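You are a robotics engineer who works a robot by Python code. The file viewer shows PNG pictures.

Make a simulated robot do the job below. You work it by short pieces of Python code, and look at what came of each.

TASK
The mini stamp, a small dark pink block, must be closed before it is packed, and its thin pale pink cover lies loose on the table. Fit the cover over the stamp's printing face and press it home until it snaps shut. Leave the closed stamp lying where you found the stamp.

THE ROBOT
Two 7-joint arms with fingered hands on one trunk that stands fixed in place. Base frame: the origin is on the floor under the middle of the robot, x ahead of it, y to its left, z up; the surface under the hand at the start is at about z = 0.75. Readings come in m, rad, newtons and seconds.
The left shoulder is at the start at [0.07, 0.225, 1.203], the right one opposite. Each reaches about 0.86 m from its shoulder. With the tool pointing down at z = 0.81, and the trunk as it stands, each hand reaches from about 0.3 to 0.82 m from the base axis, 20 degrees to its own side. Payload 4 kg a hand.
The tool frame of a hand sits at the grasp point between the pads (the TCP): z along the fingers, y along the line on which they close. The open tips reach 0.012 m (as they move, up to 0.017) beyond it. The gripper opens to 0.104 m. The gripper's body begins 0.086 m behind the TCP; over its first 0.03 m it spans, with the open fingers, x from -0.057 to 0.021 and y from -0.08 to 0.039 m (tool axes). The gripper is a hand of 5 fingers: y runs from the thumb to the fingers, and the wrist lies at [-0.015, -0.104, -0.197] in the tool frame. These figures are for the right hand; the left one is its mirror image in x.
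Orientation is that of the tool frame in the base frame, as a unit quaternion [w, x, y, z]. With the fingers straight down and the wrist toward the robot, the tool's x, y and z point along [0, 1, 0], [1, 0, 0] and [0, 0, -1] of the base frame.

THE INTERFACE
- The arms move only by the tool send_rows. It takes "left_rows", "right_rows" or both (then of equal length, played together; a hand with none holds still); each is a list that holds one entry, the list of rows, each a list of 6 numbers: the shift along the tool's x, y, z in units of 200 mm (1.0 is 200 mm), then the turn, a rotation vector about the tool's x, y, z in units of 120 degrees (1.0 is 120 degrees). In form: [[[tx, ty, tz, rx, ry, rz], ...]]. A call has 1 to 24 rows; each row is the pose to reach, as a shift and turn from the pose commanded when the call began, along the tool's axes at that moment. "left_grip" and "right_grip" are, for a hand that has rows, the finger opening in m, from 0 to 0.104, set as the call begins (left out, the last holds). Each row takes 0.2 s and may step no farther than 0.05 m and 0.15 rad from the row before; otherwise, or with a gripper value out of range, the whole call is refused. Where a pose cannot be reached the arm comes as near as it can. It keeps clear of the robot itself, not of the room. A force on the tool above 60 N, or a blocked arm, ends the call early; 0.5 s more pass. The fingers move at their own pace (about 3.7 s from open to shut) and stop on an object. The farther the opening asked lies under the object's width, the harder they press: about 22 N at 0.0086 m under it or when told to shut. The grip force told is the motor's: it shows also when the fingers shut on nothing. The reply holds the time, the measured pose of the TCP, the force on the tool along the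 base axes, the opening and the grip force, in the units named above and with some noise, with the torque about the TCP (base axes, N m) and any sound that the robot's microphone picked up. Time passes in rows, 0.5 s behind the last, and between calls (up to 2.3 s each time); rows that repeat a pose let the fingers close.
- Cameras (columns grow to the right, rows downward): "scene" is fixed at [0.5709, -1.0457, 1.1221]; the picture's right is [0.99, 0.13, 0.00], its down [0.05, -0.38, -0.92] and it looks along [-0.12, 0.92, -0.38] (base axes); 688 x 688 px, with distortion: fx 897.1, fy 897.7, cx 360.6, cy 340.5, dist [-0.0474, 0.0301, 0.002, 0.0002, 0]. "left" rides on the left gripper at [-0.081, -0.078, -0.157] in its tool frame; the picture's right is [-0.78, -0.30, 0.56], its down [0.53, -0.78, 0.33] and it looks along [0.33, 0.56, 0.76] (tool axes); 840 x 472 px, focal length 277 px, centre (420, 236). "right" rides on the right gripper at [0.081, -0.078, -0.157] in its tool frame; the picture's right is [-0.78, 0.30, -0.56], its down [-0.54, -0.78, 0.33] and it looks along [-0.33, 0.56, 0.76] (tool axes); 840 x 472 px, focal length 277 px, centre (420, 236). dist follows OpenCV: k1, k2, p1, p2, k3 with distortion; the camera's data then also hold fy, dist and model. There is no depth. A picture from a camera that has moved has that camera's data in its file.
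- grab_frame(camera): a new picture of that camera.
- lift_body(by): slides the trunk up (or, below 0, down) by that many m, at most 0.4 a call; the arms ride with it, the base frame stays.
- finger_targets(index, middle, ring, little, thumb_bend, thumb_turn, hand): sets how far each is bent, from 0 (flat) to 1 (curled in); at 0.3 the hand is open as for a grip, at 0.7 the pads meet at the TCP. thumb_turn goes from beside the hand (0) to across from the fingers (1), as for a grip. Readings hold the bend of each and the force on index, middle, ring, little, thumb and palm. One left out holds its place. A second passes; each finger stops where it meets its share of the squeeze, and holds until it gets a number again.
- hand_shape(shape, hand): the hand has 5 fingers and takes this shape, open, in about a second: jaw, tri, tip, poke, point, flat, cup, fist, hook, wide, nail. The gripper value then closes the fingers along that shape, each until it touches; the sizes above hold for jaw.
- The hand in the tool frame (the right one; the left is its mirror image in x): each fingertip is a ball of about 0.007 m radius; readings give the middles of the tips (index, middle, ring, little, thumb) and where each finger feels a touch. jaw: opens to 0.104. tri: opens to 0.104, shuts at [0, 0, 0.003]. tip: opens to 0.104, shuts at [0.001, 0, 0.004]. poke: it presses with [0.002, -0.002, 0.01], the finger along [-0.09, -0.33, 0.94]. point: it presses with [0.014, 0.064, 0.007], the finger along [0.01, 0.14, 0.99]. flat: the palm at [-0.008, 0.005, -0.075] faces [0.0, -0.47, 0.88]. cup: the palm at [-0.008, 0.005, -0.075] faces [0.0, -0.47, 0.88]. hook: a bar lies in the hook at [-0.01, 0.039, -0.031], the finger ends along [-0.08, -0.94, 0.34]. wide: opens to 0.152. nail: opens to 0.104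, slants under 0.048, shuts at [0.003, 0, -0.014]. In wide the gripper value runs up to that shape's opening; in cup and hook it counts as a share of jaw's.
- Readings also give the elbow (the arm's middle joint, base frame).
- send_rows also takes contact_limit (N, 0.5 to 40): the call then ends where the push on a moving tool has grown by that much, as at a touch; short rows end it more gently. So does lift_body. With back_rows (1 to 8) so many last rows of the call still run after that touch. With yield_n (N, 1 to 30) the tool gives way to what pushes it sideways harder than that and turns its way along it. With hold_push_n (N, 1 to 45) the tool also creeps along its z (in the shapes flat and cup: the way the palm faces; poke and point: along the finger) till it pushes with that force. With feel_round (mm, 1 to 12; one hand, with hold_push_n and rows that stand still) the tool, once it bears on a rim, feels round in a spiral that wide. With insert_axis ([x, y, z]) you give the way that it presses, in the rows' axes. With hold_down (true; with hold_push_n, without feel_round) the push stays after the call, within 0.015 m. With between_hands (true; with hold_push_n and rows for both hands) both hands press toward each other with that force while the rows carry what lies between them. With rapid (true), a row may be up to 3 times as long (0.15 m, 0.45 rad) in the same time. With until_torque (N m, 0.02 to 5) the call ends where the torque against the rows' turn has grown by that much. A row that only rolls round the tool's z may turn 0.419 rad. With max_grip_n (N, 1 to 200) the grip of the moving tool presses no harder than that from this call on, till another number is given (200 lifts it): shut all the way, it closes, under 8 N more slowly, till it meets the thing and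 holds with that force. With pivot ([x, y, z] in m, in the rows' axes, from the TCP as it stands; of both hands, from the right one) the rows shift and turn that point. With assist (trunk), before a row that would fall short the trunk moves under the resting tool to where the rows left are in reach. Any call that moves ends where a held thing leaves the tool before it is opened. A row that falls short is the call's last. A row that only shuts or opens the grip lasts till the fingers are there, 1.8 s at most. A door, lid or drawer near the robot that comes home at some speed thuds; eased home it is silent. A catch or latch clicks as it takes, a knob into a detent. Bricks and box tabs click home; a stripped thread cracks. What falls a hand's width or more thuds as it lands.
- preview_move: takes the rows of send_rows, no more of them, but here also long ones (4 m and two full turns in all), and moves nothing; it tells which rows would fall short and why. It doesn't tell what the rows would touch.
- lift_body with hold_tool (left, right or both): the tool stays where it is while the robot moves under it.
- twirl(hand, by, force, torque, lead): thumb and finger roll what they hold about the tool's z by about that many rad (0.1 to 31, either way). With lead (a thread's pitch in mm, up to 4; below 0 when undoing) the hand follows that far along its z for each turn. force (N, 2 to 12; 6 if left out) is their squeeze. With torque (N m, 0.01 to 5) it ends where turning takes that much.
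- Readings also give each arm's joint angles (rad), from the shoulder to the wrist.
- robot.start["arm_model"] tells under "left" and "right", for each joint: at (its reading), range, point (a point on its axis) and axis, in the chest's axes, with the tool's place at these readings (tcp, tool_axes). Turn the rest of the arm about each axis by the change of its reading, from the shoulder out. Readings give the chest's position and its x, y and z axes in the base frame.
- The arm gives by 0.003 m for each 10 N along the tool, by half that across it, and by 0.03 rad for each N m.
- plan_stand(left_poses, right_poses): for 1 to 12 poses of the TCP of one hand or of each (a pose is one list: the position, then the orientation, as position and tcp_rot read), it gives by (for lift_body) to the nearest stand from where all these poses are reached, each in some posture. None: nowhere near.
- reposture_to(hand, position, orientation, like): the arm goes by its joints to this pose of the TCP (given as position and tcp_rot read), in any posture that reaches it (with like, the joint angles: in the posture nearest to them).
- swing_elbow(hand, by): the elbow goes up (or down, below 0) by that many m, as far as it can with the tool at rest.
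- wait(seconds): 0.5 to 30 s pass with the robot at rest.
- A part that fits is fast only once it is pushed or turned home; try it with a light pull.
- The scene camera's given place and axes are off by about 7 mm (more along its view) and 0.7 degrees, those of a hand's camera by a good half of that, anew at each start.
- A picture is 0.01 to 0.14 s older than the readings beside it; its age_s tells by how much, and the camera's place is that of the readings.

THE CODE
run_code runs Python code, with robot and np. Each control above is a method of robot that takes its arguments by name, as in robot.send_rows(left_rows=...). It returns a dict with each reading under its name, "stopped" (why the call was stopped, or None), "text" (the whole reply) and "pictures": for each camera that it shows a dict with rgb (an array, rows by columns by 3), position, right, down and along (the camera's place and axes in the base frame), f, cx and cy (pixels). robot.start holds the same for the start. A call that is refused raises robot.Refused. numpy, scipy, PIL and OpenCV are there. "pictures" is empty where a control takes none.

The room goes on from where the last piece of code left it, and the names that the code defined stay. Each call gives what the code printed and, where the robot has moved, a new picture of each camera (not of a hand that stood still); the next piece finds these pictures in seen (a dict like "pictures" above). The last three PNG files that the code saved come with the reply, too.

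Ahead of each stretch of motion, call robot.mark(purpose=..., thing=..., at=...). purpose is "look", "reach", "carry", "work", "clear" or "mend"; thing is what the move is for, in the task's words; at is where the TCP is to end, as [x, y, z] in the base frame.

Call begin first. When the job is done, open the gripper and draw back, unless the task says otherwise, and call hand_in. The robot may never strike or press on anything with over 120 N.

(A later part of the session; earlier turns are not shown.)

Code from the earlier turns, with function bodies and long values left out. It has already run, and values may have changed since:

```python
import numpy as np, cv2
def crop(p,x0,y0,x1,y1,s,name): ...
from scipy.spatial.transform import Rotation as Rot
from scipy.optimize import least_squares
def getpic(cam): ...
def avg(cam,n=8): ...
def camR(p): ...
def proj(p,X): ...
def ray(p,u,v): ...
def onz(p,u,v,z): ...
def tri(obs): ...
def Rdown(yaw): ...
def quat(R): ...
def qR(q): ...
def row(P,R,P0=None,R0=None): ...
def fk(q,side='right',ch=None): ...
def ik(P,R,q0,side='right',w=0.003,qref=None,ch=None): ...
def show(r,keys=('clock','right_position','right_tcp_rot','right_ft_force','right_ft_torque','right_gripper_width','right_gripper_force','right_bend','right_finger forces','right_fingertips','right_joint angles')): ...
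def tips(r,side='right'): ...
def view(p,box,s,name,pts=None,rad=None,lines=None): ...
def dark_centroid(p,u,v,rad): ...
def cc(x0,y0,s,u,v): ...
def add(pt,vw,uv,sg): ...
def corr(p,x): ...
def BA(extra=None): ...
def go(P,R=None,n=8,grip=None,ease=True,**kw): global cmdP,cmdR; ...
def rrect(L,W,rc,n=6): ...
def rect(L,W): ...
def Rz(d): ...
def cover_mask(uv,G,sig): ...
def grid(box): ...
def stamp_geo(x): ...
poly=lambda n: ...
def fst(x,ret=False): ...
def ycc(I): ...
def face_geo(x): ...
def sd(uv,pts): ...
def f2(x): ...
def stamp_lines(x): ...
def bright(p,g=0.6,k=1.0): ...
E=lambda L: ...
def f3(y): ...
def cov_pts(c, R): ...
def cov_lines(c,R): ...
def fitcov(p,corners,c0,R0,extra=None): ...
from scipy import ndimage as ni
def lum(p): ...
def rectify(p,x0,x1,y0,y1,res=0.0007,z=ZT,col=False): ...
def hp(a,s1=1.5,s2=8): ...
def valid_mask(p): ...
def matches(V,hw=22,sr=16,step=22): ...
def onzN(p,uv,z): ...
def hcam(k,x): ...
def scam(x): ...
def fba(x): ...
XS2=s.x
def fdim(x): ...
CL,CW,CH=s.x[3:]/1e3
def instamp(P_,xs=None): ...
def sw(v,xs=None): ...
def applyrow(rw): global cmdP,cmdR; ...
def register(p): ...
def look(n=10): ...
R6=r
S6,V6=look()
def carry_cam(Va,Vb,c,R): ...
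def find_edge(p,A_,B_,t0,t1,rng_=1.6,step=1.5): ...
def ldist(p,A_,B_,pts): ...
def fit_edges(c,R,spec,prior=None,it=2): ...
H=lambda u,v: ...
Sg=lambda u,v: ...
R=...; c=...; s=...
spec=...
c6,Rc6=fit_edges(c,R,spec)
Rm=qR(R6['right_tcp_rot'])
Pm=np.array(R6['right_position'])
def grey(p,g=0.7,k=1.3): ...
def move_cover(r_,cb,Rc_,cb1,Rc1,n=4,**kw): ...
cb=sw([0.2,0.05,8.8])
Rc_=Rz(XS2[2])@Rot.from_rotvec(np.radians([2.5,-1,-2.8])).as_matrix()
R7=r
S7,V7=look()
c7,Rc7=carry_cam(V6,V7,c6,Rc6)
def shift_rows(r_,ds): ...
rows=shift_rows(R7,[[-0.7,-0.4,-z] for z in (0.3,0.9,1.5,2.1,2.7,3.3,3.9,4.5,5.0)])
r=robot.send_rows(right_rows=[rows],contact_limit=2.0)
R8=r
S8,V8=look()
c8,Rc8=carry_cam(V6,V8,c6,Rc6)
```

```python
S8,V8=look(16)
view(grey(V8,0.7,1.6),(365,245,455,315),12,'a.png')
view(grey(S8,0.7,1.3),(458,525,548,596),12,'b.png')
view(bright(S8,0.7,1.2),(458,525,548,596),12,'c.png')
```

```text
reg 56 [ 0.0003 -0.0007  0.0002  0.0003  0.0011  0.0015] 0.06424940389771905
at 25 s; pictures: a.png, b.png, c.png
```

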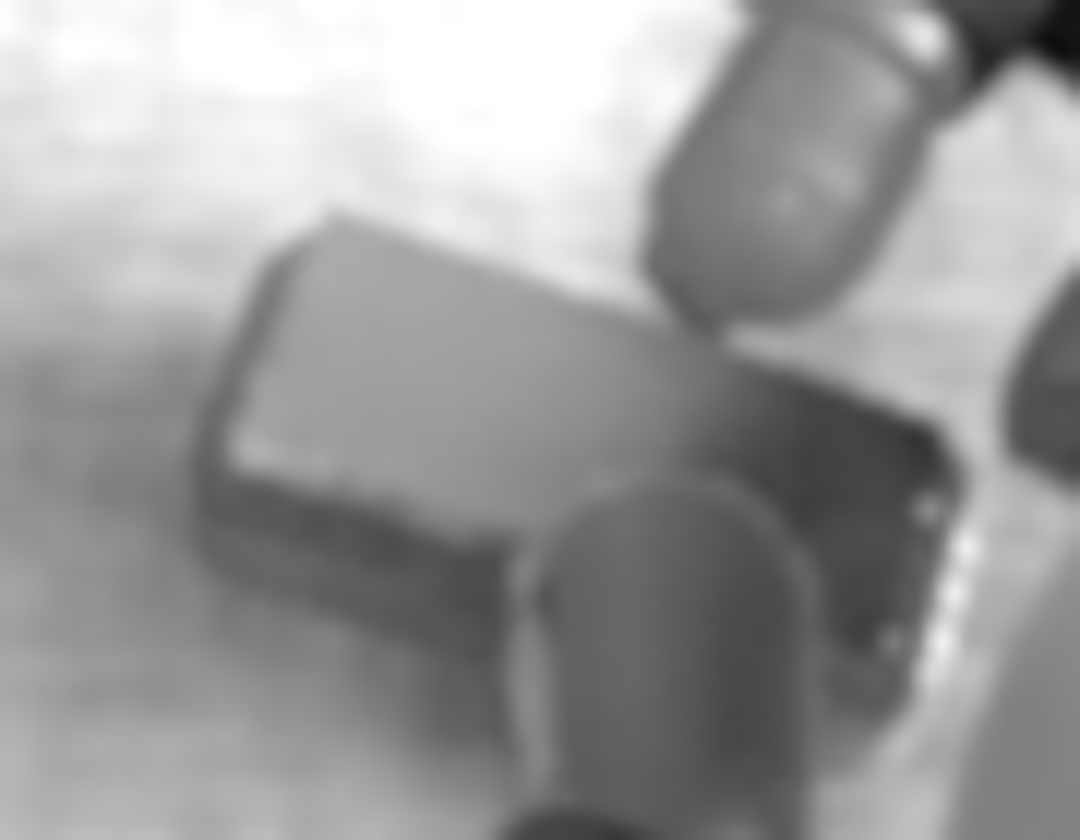

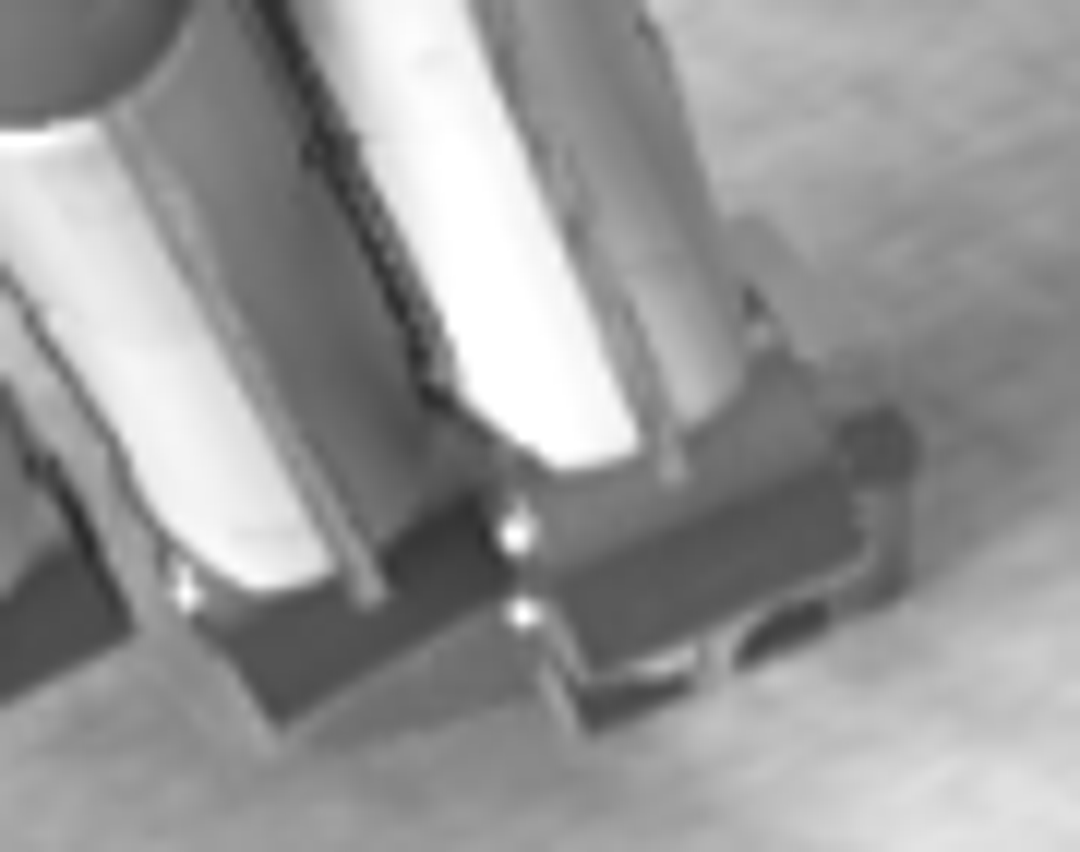

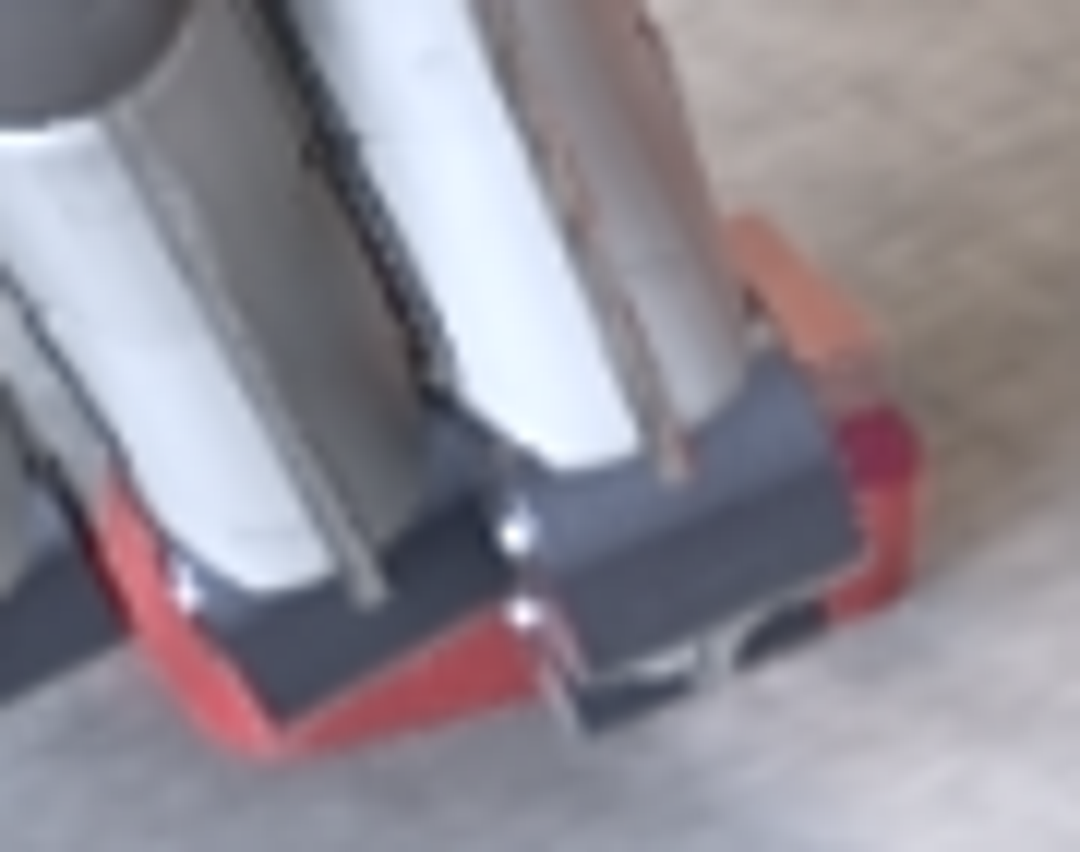

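```python
def stamp_from(Sx,V,sb,st,vb,vt,x0):
    def f(y):
        b,t=stamp_geo(np.r_[y,XS2[3:]])
        return np.concatenate([sd(proj(p,g),[cv(*a) for a in L]) for p,g,cv,L in [(Sx,b,Sg,sb),(Sx,t,Sg,st),(V,b,H,vb),(V,t,H,vt)] if L])
    s=least_squares(f,x0[:3]); print(s.x,np.round(s.fun,2)); return np.r_[s.x,XS2[3:]]
XSold=XS2.copy()
XS2=stamp_from(S8,V8,[(350,742),(520,700),(860,612),(900,590),(160,675),(260,757)],[(917,450),(885,488)],[(300,605),(460,660),(840,773)],[(225,365),(270,265),(197,460),(960,480),(950,600),(880,722)],XS2)
print('moved',instamp(sw([0,0,0]),XSold))
c,R,s=fitcov(V8,{0:H(236,430),2:H(945,432),3:H(332,208)},c8,Rc8,lambda t,b:np.r_[proj(S8,t[0])[0]-Sg(757,208),proj(S8,t[3])[0]-Sg(880,343),proj(S8,b[3])[0]-Sg(877,408),proj(V8,b[0])[0]-H(230,467),ldist(V8,t[1],t[2],np.array([H(927,508),H(892,640)]))])
print(np.round(s.fun,2)); print('bottom centre',instamp(c-R[:,2]*CH),'rot',np.degrees(Rot.from_matrix(Rz(XS2[2]).T@R).as_rotvec())); print(instamp(cov_pts(c,R)[1]))
view(bright(V8,0.7,1.6),(365,245,455,315),12,'a.png',lines=cov_lines(c,R)+stamp_lines(XS2)[0:2])
view(bright(S8,0.7,1.2),(458,525,548,596),12,'c.png',lines=cov_lines(c,R)+stamp_lines(XS2)[0:2])
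```

```text
[ 595.7269 -559.2127   27.7444] [-0.56 -0.47 -0.61 -0.36  0.27 -0.1   0.   -0.02 -0.75 -0.42 -0.55 -0.12
 -0.33 -0.6  -1.18 -0.09 -0.37]
moved [[-0.4403  1.8942  0.    ]]
[ 0.18  0.21  0.28  0.31 -0.66  0.23 -0.08  0.01  0.14  0.09  0.5  -0.09
  0.01 -0.5  -0.24 -0.35]
bottom centre [[0.2454 0.098  1.5847]] rot [-1.2771 -4.7363 -0.2982]
[[ 18.8861   7.07     2.971 ]
 [-18.3089   7.2296  -0.1126]
 [-18.3952  -6.874    0.1984]
 [ 18.7998  -7.0336   3.2821]]
at 25 s; pictures: a.png, c.png
```

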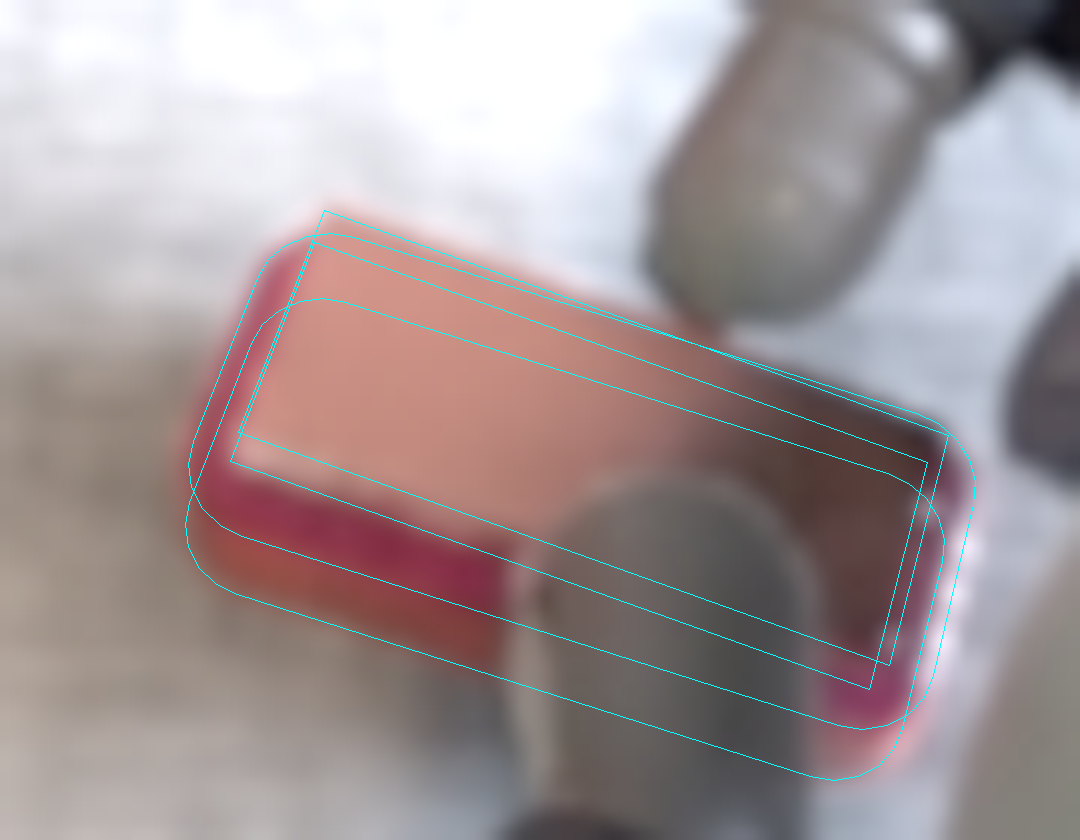

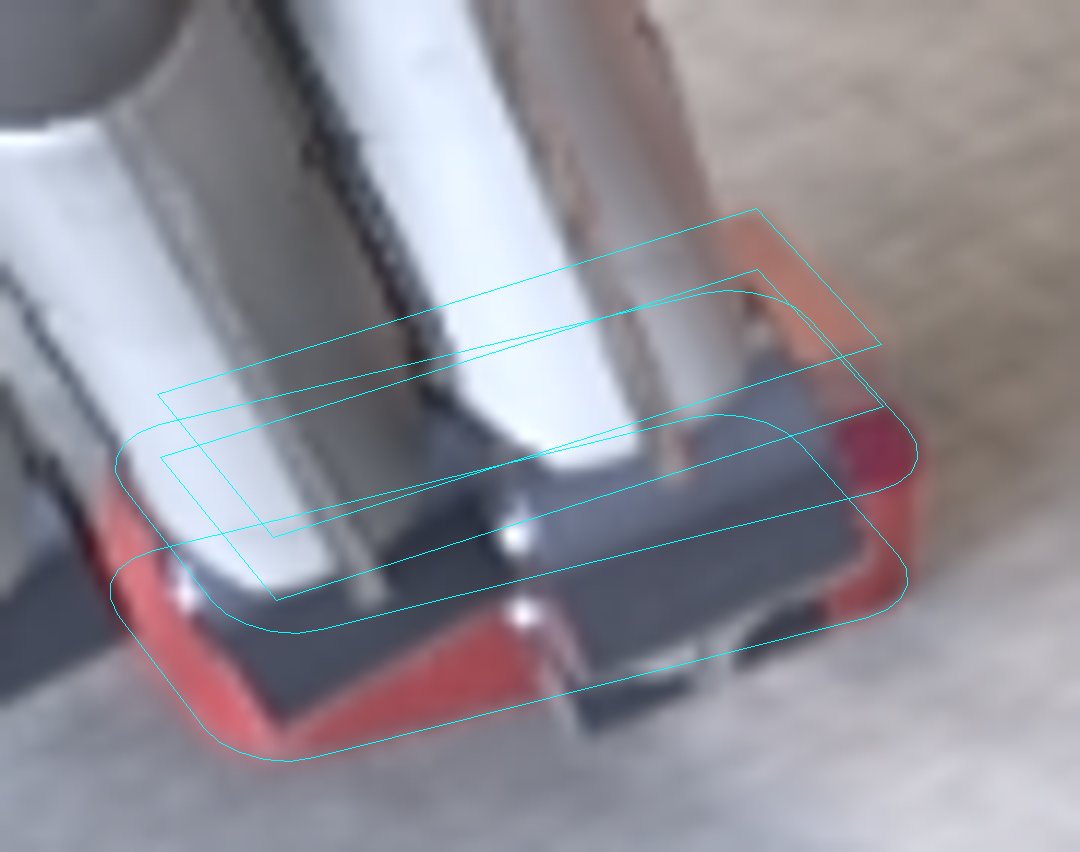

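```python
c8f,Rc8f=c,R
robot.mark(purpose='work',thing='pale pink cover',at=[0.5946,-0.5608,0.7555])
ax=qR(R8['right_tcp_rot']).T@np.array([0,0,-1.])
try:
    r=robot.send_rows(right_rows=[[[0]*6]*8],hold_push_n=8,insert_axis=[float(a) for a in ax]); show(r)
    R9=r; S9,V9=look()
    c9,Rc9=carry_cam(V6,V9,c6,Rc6); print(instamp(cov_pts(c9,Rc9)[1]))
    view(bright(V9,0.7,1.6),(365,245,455,315),12,'a.png',lines=cov_lines(c8f,Rc8f)+stamp_lines(XS2)[0:2])
    view(bright(V9,0.7,1.6),(365,245,455,315),12,'b.png')
    view(bright(S9,0.7,1.2),(458,525,548,596),12,'c.png',lines=cov_lines(c8f,Rc8f)+stamp_lines(XS2)[0:2])
except robot.Refused as e: print('refused',e)
```

```text
clock: 26.4
right_position: [0.5962, -0.5617, 0.7553]
right_tcp_rot: [-0.047, 0.946, 0.218, 0.236]
right_ft_force: [0.4, -0.2, 8.0]
right_mean force: [-0.14, -0.04, 6.19]
right_ft_torque: [-0.01, 0.03, 0.01]
right_gripper_width: 0.0099
right_gripper_force: 5.1
right_shape: nail
right_bend: [0.74, 0.99, 1.0, 1.0, 0.5, 1.0]
right_finger forces: [11.4, 0.0, 0.1, 0.0, 8.4, 0.0]
right_fingertips: [[0.0043, 0.0104, -0.0143], [-0.0089, -0.0036, -0.0568], [-0.0254, -0.0052, -0.0641], [-0.0354, -0.0066, -0.0692], [0.0023, -0.0146, -0.0148]]
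right_touch: [[-0.0011, 0.005, -0.0097], -, -, -, [-0.0007, -0.0095, -0.0065]]
right_joint angles: [0.265, 0.682, -0.042, 1.168, 0.304, -0.763, 1.234]
right_elbow: [0.1559, -0.4326, 0.9596]
right joints allow a turn about the tool's z of: [1.396, -0.524]
trunk travel left (down, up): [-0.697, 0.243]
chest position: [-0.0018, 0.0001, 1.2028]
reg 54 [ 0.001  -0.0009 -0.0001 -0.0002  0.0021 -0.0001] 0.044690663320238855
[[ 18.7106   4.8107  -0.2776]
 [-18.5699   6.5906  -0.2797]
 [-19.2426  -7.5006  -0.2681]
 [ 18.0379  -9.2805  -0.2661]]
at 26 s; pictures: scene, a.png, b.png, c.png
```

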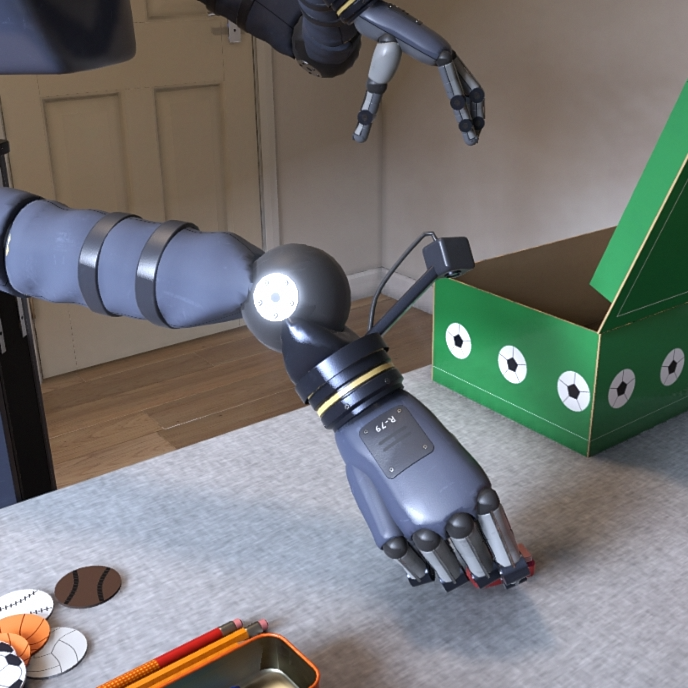

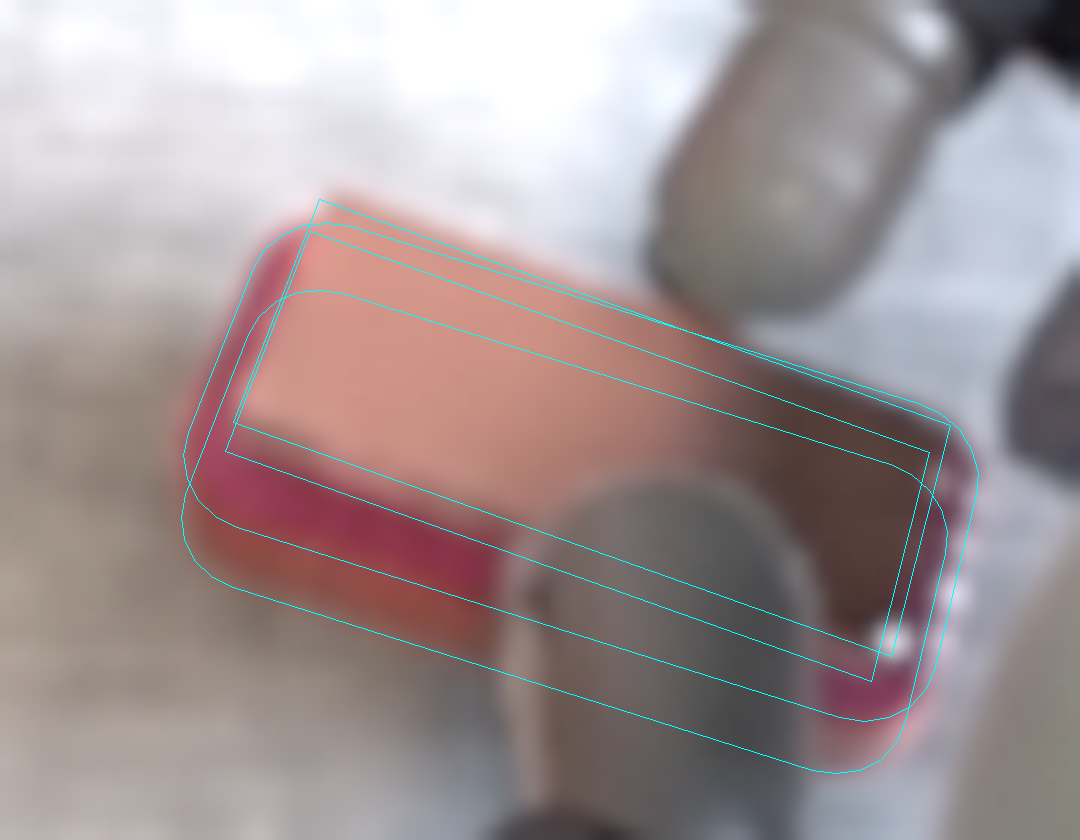

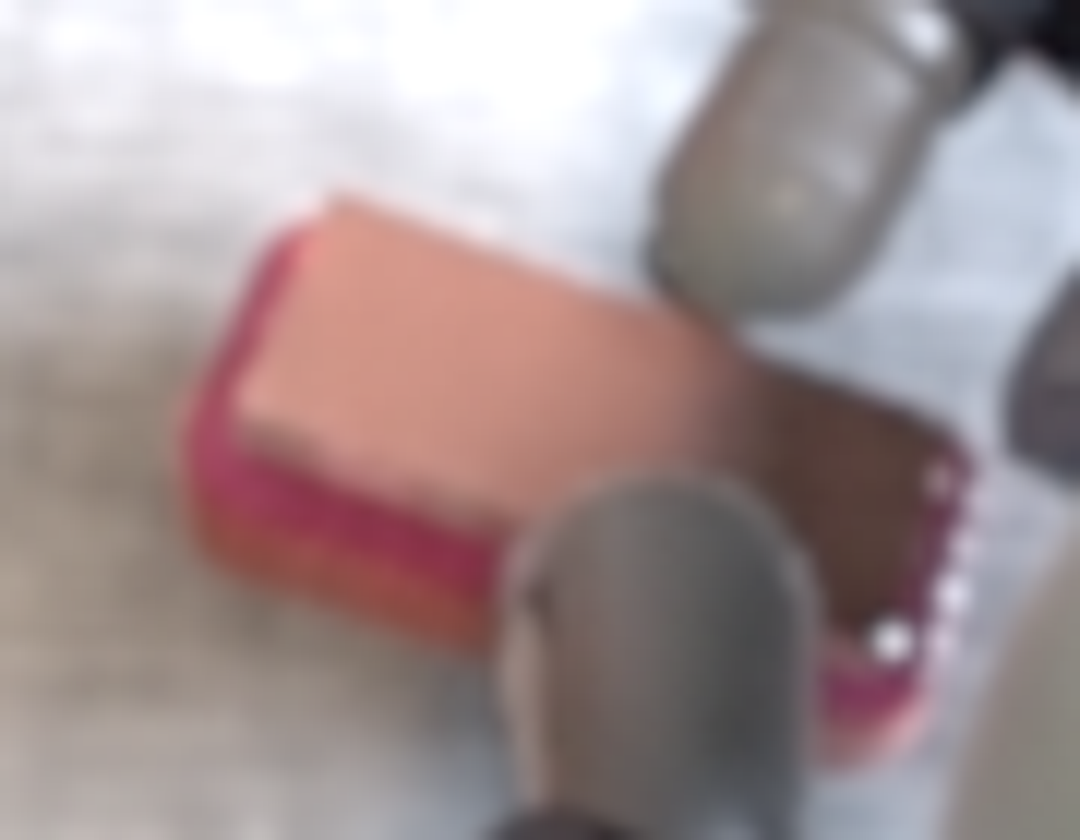

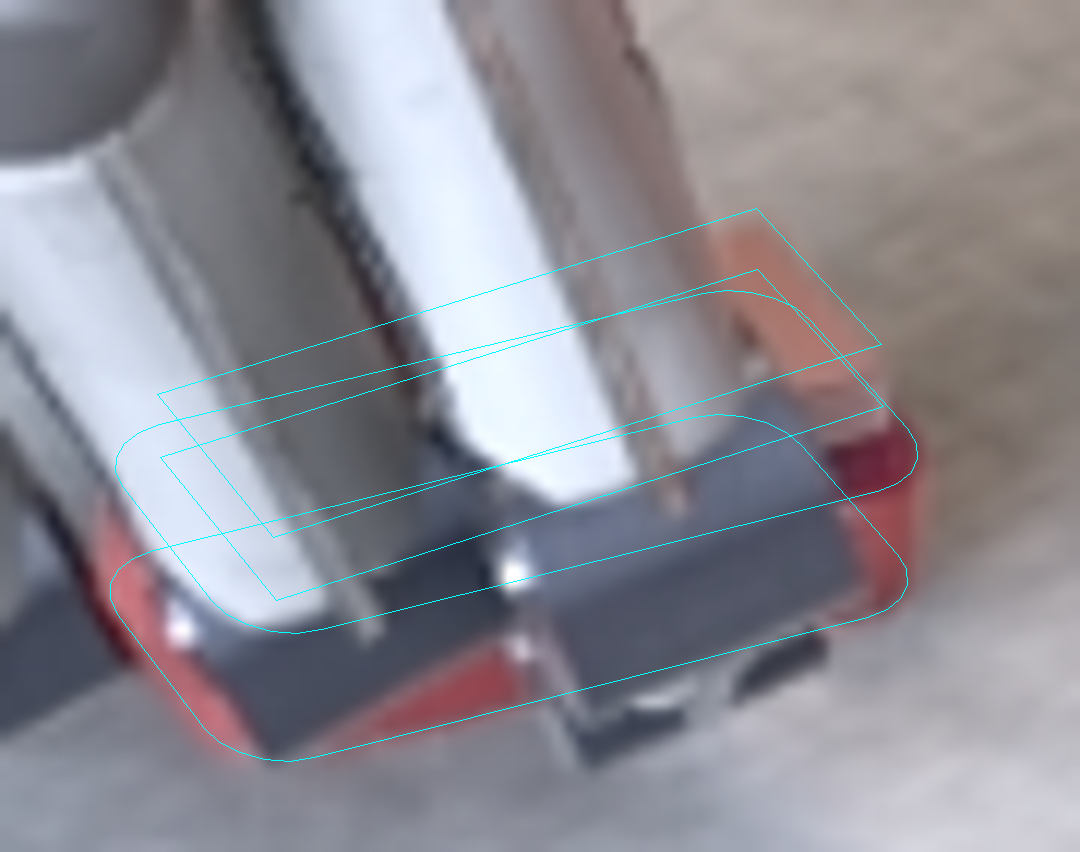

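```python
print(R9['text'][-300:]); print([k for k in R9 if not k.startswith(('left','right'))])
XSold=XS2.copy()
XS2=stamp_from(S9,V9,[(400,738),(510,711),(860,623),(903,598),(160,680),(225,752)],[(920,458),(890,494)],[(300,598),(460,650),(840,770)],[(222,355),(268,250),(192,445),(963,470),(950,595),(880,718)],XS2)
print('moved',instamp(sw([0,0,0]),XSold))
c,R,s=fitcov(V9,{0:H(238,408),2:H(950,425),3:H(335,188),1:H(890,640)},c9,Rc9,lambda t,b:np.r_[proj(S9,t[0])[0]-Sg(766,225),proj(S9,t[3])[0]-Sg(885,366),proj(S9,b[3])[0]-Sg(882,428),proj(V9,b[0])[0]-H(232,445),ldist(V9,t[1],t[2],np.array([H(937,480)]))])
print(np.round(s.fun,2)); print('bottom centre',instamp(c-R[:,2]*CH),'rot',np.degrees(Rot.from_matrix(Rz(XS2[2]).T@R).as_rotvec())); print(instamp(cov_pts(c,R)[1]))
c9f,Rc9f=c,R
view(grey(V9,0.7,1.6),(365,245,455,315),12,'a.png',lines=cov_lines(c,R)+stamp_lines(XS2)[0:2])
view(grey(S9,0.7,1.2),(458,525,548,596),12,'c.png',lines=cov_lines(c,R)+stamp_lines(XS2)[0:2])
```

```text
.042, 1.168, 0.304, -0.763, 1.234]
right_elbow: [0.1559, -0.4326, 0.9596]
right joints allow a turn about the tool's z of: [1.396, -0.524]
trunk travel left (down, up): [-0.697, 0.243]
chest position: [-0.0018, 0.0001, 1.2028]
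chest axes: [[1.0, 0.0, 0.001], [0.0, 1.0, -0.001], [-0.001, 0.001, 1.0]]
['stopped', 'text', 'clock', 'trunk travel left (down, up)', 'chest position', 'chest axes', 'pictures']
[ 595.8032 -559.4697   26.982 ] [ 0.03  0.01 -0.22 -0.23  0.45  0.39  0.03  0.09 -0.2  -0.26 -0.21 -0.16
 -0.18 -0.41 -1.33 -0.29 -0.  ]
moved [[-0.0521 -0.263   0.    ]]
[ 0.16 -0.    0.3  -0.26 -0.58  0.31  0.36  0.67 -0.14 -0.17  0.21  0.13
  0.43  0.08 -0.04 -0.42 -0.11]
bottom centre [[ 0.1746 -0.2827  1.1294]] rot [ 0.7496 -4.3958 -0.1989]
[[ 18.802    6.6963   2.6524]
 [-18.411    6.8444  -0.2073]
 [-18.4528  -7.2616  -0.3936]
 [ 18.7601  -7.4097   2.4662]]
at 26 s; pictures: a.png, c.png
```

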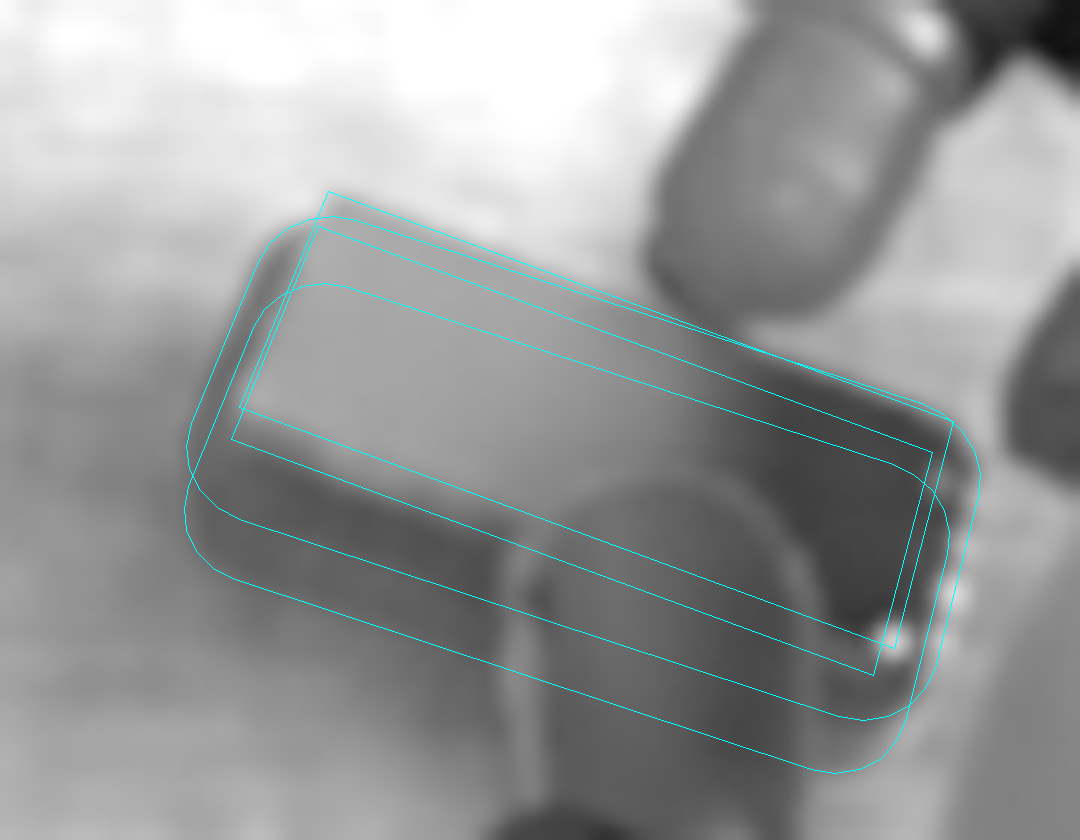

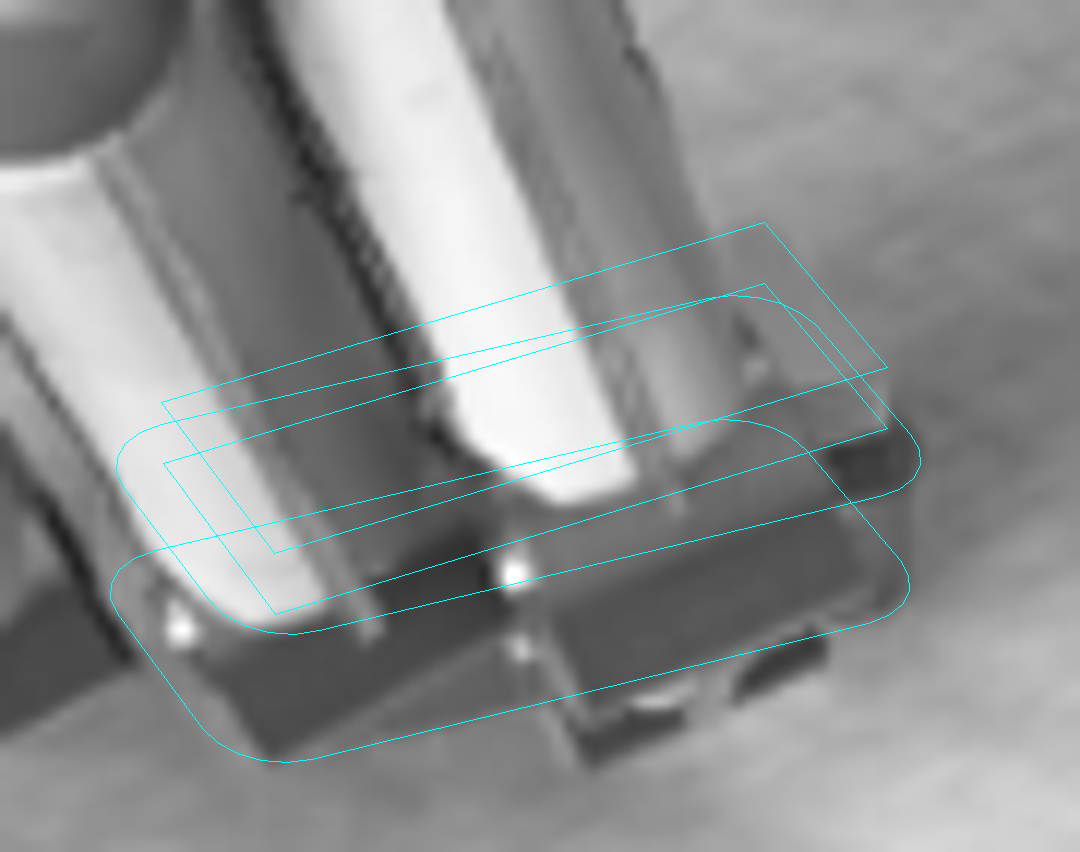

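```python
r=robot.send_rows(right_rows=[[[0]*6]*8],hold_push_n=18,insert_axis=[float(a) for a in ax]); show(r)
R10=r; S10,V10=look()
c10,Rc10=carry_cam(V6,V10,c6,Rc6); print(instamp(cov_pts(c10,Rc10)[1]))
view(bright(V10,0.7,1.6),(365,245,455,315),12,'a.png',lines=cov_lines(c9f,Rc9f)+stamp_lines(XS2)[0:2])
view(bright(V10,0.7,1.6),(365,245,455,315),12,'b.png')
view(bright(S10,0.7,1.2),(458,525,548,596),12,'c.png',lines=cov_lines(c9f,Rc9f)+stamp_lines(XS2)[0:2])
```

```text
clock: 28.3
right_position: [0.5959, -0.5603, 0.7529]
right_tcp_rot: [-0.045, 0.944, 0.219, 0.241]
right_ft_force: [0.5, 1.2, 16.4]
right_mean force: [-0.73, 0.71, 13.91]
right_ft_torque: [-0.03, 0.1, 0.02]
right_gripper_width: 0.012
right_gripper_force: 5.3
right_shape: nail
right_bend: [0.74, 0.99, 1.0, 1.0, 0.5, 1.0]
right_finger forces: [14.4, 0.0, 0.0, 0.0, 17.8, 0.0]
right_fingertips: [[0.0025, 0.012, -0.014], [-0.0089, -0.0036, -0.0568], [-0.0254, -0.0052, -0.0641], [-0.0354, -0.0066, -0.0692], [0.0035, -0.0137, -0.0168]]
right_touch: [[-0.0014, 0.0083, -0.0089], -, -, -, [0.0001, -0.0092, -0.0092]]
right_joint angles: [0.269, 0.674, -0.042, 1.147, 0.297, -0.737, 1.23]
right_elbow: [0.1551, -0.4321, 0.9587]
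right joints allow a turn about the tool's z of: [1.396, -0.524]
trunk travel left (down, up): [-0.697, 0.243]
chest position: [-0.002, 0.0031, 1.2016]
heard: snap
reg 53 [ 0.     -0.0009  0.0008 -0.0005  0.002  -0.002 ] 0.06032610283509143
[[ 19.3234   5.2073  -4.0003]
 [-17.9757   6.5142  -4.273 ]
 [-18.4705  -7.584   -4.1588]
 [ 18.8286  -8.8908  -3.8861]]
at 28 s; pictures: scene, right, a.png, b.png, c.png
```

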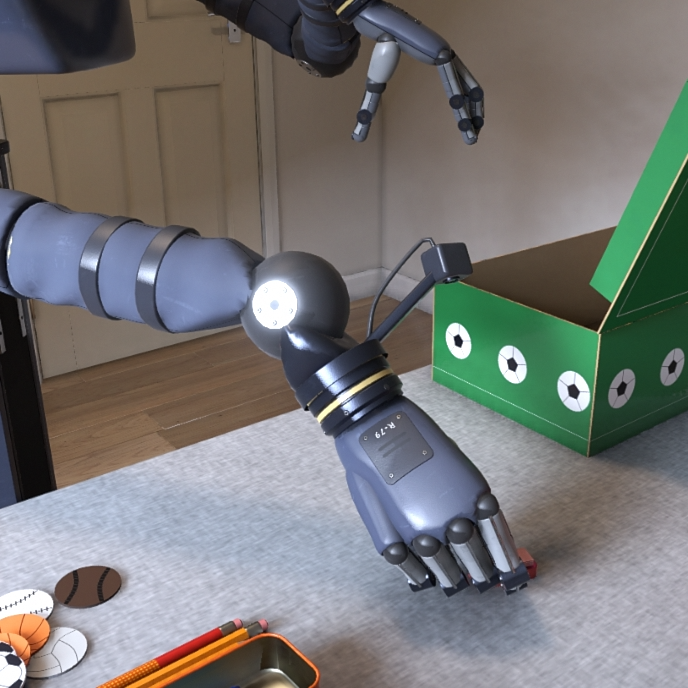

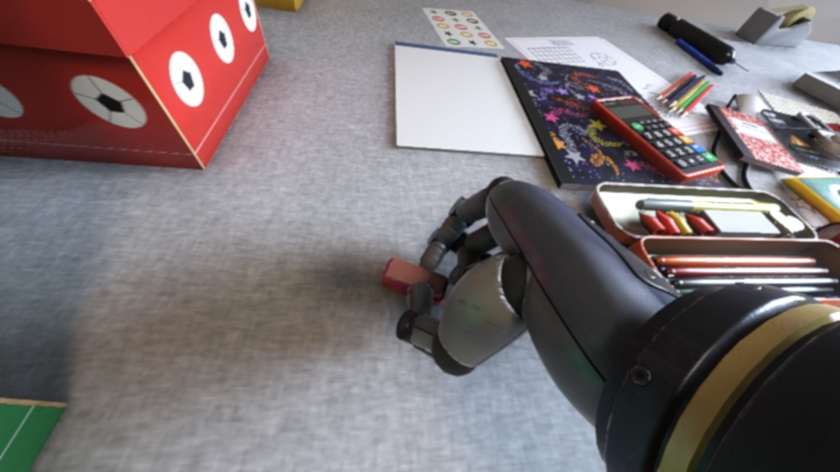

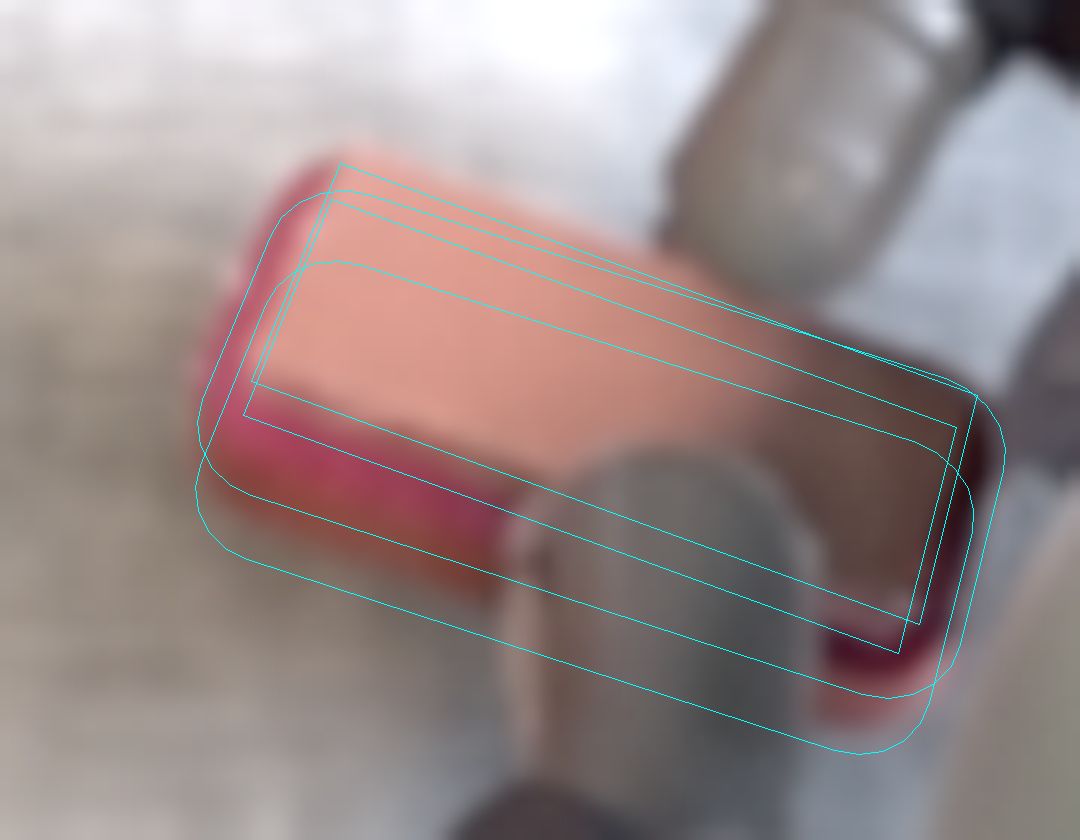

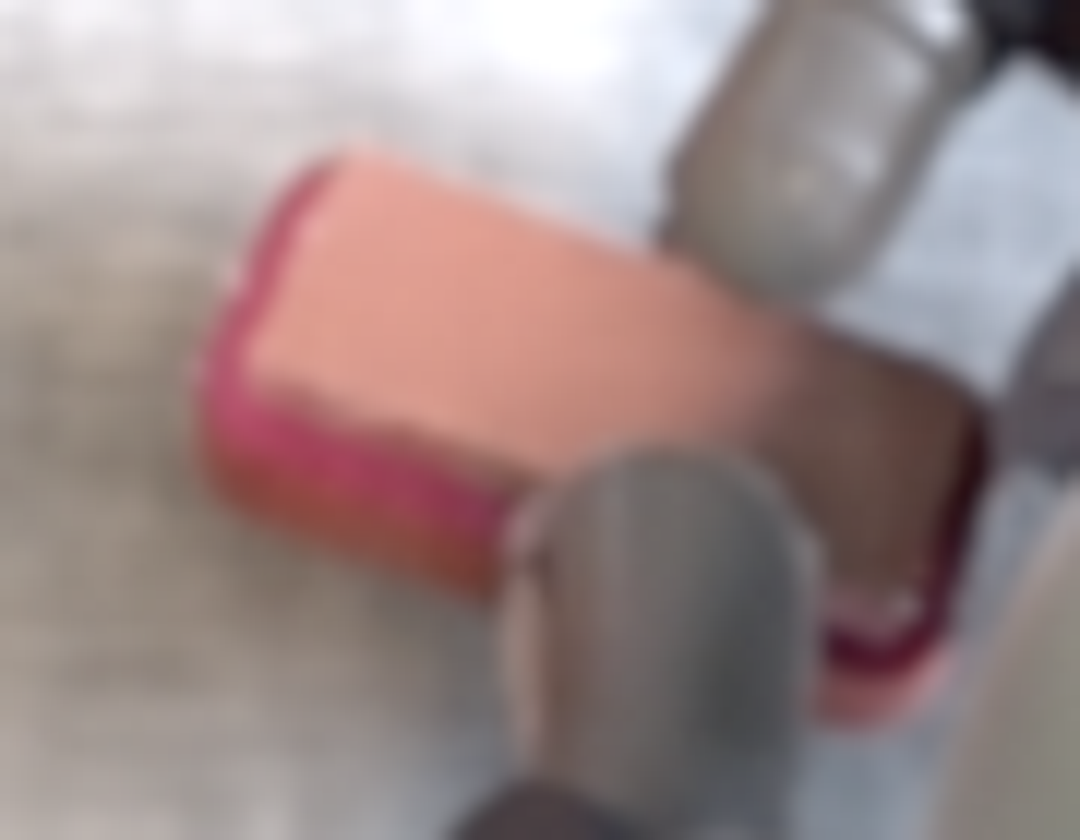

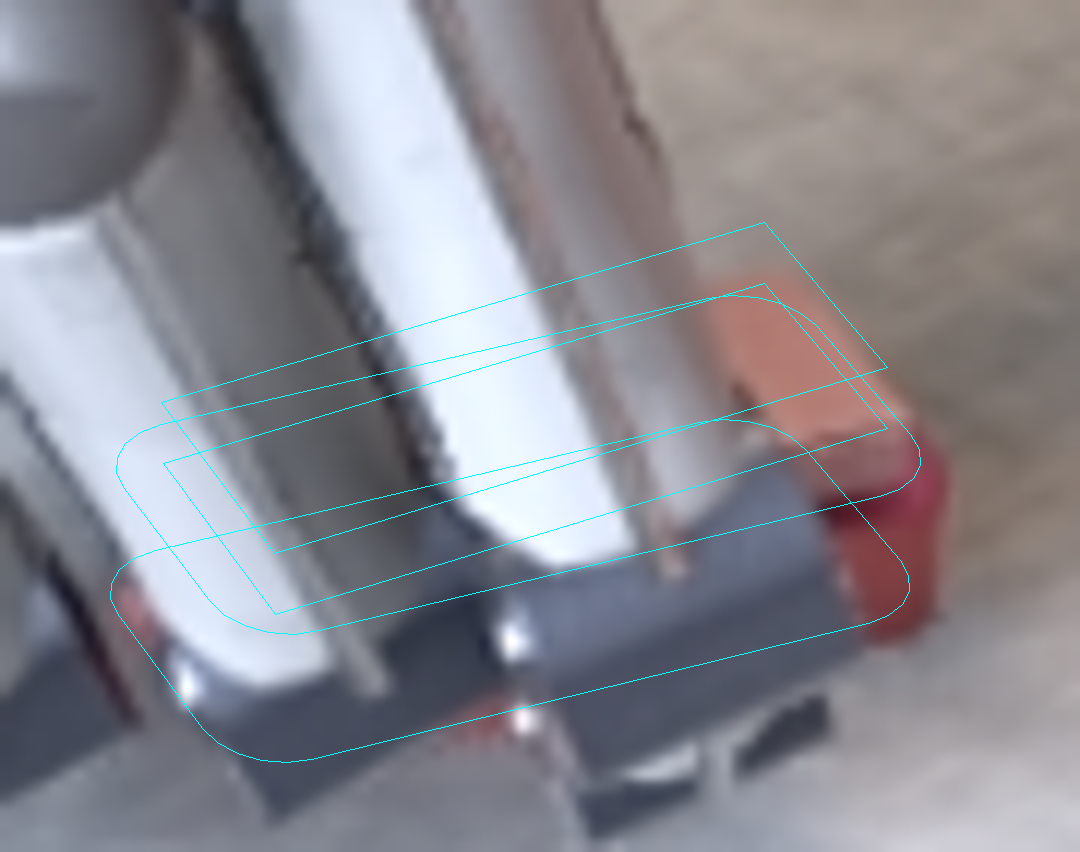

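```python
XSold=XS2.copy()
XS2=stamp_from(S10,V10,[(480,743),(880,642),(925,618),(135,630)],[(946,475),(905,517)],[(300,547),(460,600),(860,725)],[(232,300),(285,195),(203,390),(990,430),(965,560),(900,670)],XS2)
c,R,s=fitcov(V10,{0:H(248,362),2:H(975,385),3:H(350,135),1:H(912,605)},c9f,Rc9f,lambda t,b:np.r_[proj(S10,t[0])[0]-Sg(785,265),proj(S10,t[3])[0]-Sg(908,412),proj(S10,b[3])[0]-Sg(903,477),proj(V10,b[0])[0]-H(243,398),proj(V10,b[1])[0]-H(900,640)])
print(np.round(s.fun,2)); print('bottom centre',instamp(c-R[:,2]*CH),'rot',np.degrees(Rot.from_matrix(Rz(XS2[2]).T@R).as_rotvec())); print(instamp(cov_pts(c,R)[1]))
c10f,Rc10f=c,R
if instamp(cov_pts(c,R)[1])[:,2].max()<1.3:
    robot.mark(purpose='work',thing='pale pink cover',at=[0.5959,-0.5603,0.759])
    rows=shift_rows(R10,[[0,0,z] for z in (1.5,3,4.5,6,7.5,9,10.5)])
    r=robot.send_rows(right_rows=[rows]); show(r)
    R11=r; S11,V11=look()
    c11,Rc11=carry_cam(V10,V11,c10f,Rc10f); print(instamp(cov_pts(c11,Rc11)[1]))
    view(bright(V11,0.7,1.6),(365,245,455,315),12,'a.png')
    view(bright(S11,0.7,1.2),(458,525,548,596),12,'c.png',lines=cov_lines(c10f,Rc10f)+stamp_lines(XS2)[0:2])
```

```text
[ 597.068  -560.6175   26.7011] [ 0.38 -0.02 -0.23  0.46  0.16  0.41  0.04  0.05 -0.01  0.01 -0.43 -0.39
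 -0.88 -0.42  0.28]
[ 0.37 -0.18  0.3  -0.22 -0.2   1.04 -0.02  0.21  0.41  0.07 -0.11 -0.04
  0.07 -0.25  0.36 -0.34 -0.5  -0.23]
bottom centre [[-0.2112 -0.1488  0.2174]] rot [ 0.2607 -2.0714 -1.6945]
[[ 18.6379   6.3485   0.9264]
 [-18.6443   7.455   -0.4199]
 [-19.0603  -6.646   -0.4917]
 [ 18.222   -7.7525   0.8547]]
clock: 29.9
right_position: [0.5934, -0.5626, 0.7519]
right_tcp_rot: [-0.047, 0.946, 0.219, 0.236]
right_ft_force: [0.9, 0.2, 4.8]
right_ft_torque: [-0.03, 0.06, 0.01]
right_gripper_width: 0.0107
right_gripper_force: 5.0
right_shape: nail
right_bend: [0.74, 0.99, 1.0, 1.0, 0.5, 1.0]
right_finger forces: [9.1, 0.0, 0.0, 0.0, 5.9, 0.1]
right_fingertips: [[0.0025, 0.012, -0.014], [-0.0089, -0.0036, -0.0568], [-0.0254, -0.0052, -0.0641], [-0.0354, -0.0066, -0.0692], [0.0035, -0.0137, -0.0168]]
right_touch: [[0.0008, 0.0078, -0.0082], -, -, -, [0.0019, -0.008, -0.0087]]
right_joint angles: [0.262, 0.679, -0.038, 1.166, 0.3, -0.759, 1.232]
right_elbow: [0.1565, -0.431, 0.9597]
right joints allow a turn about the tool's z of: [1.396, -0.524]
trunk travel left (down, up): [-0.697, 0.243]
chest position: [-0.0011, -0.0004, 1.2006]
reg 55 [-0.0006 -0.0004  0.0005 -0.0012 -0.0001  0.0013] 0.08387362916861663
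[[ 18.0092   6.5932   1.1743]
 [-19.2827   7.7022   0.1292]
 [-19.6975  -6.3981  -0.0293]
 [ 17.5943  -7.507    1.0158]]
at 30 s; pictures: scene, a.png, c.png
```

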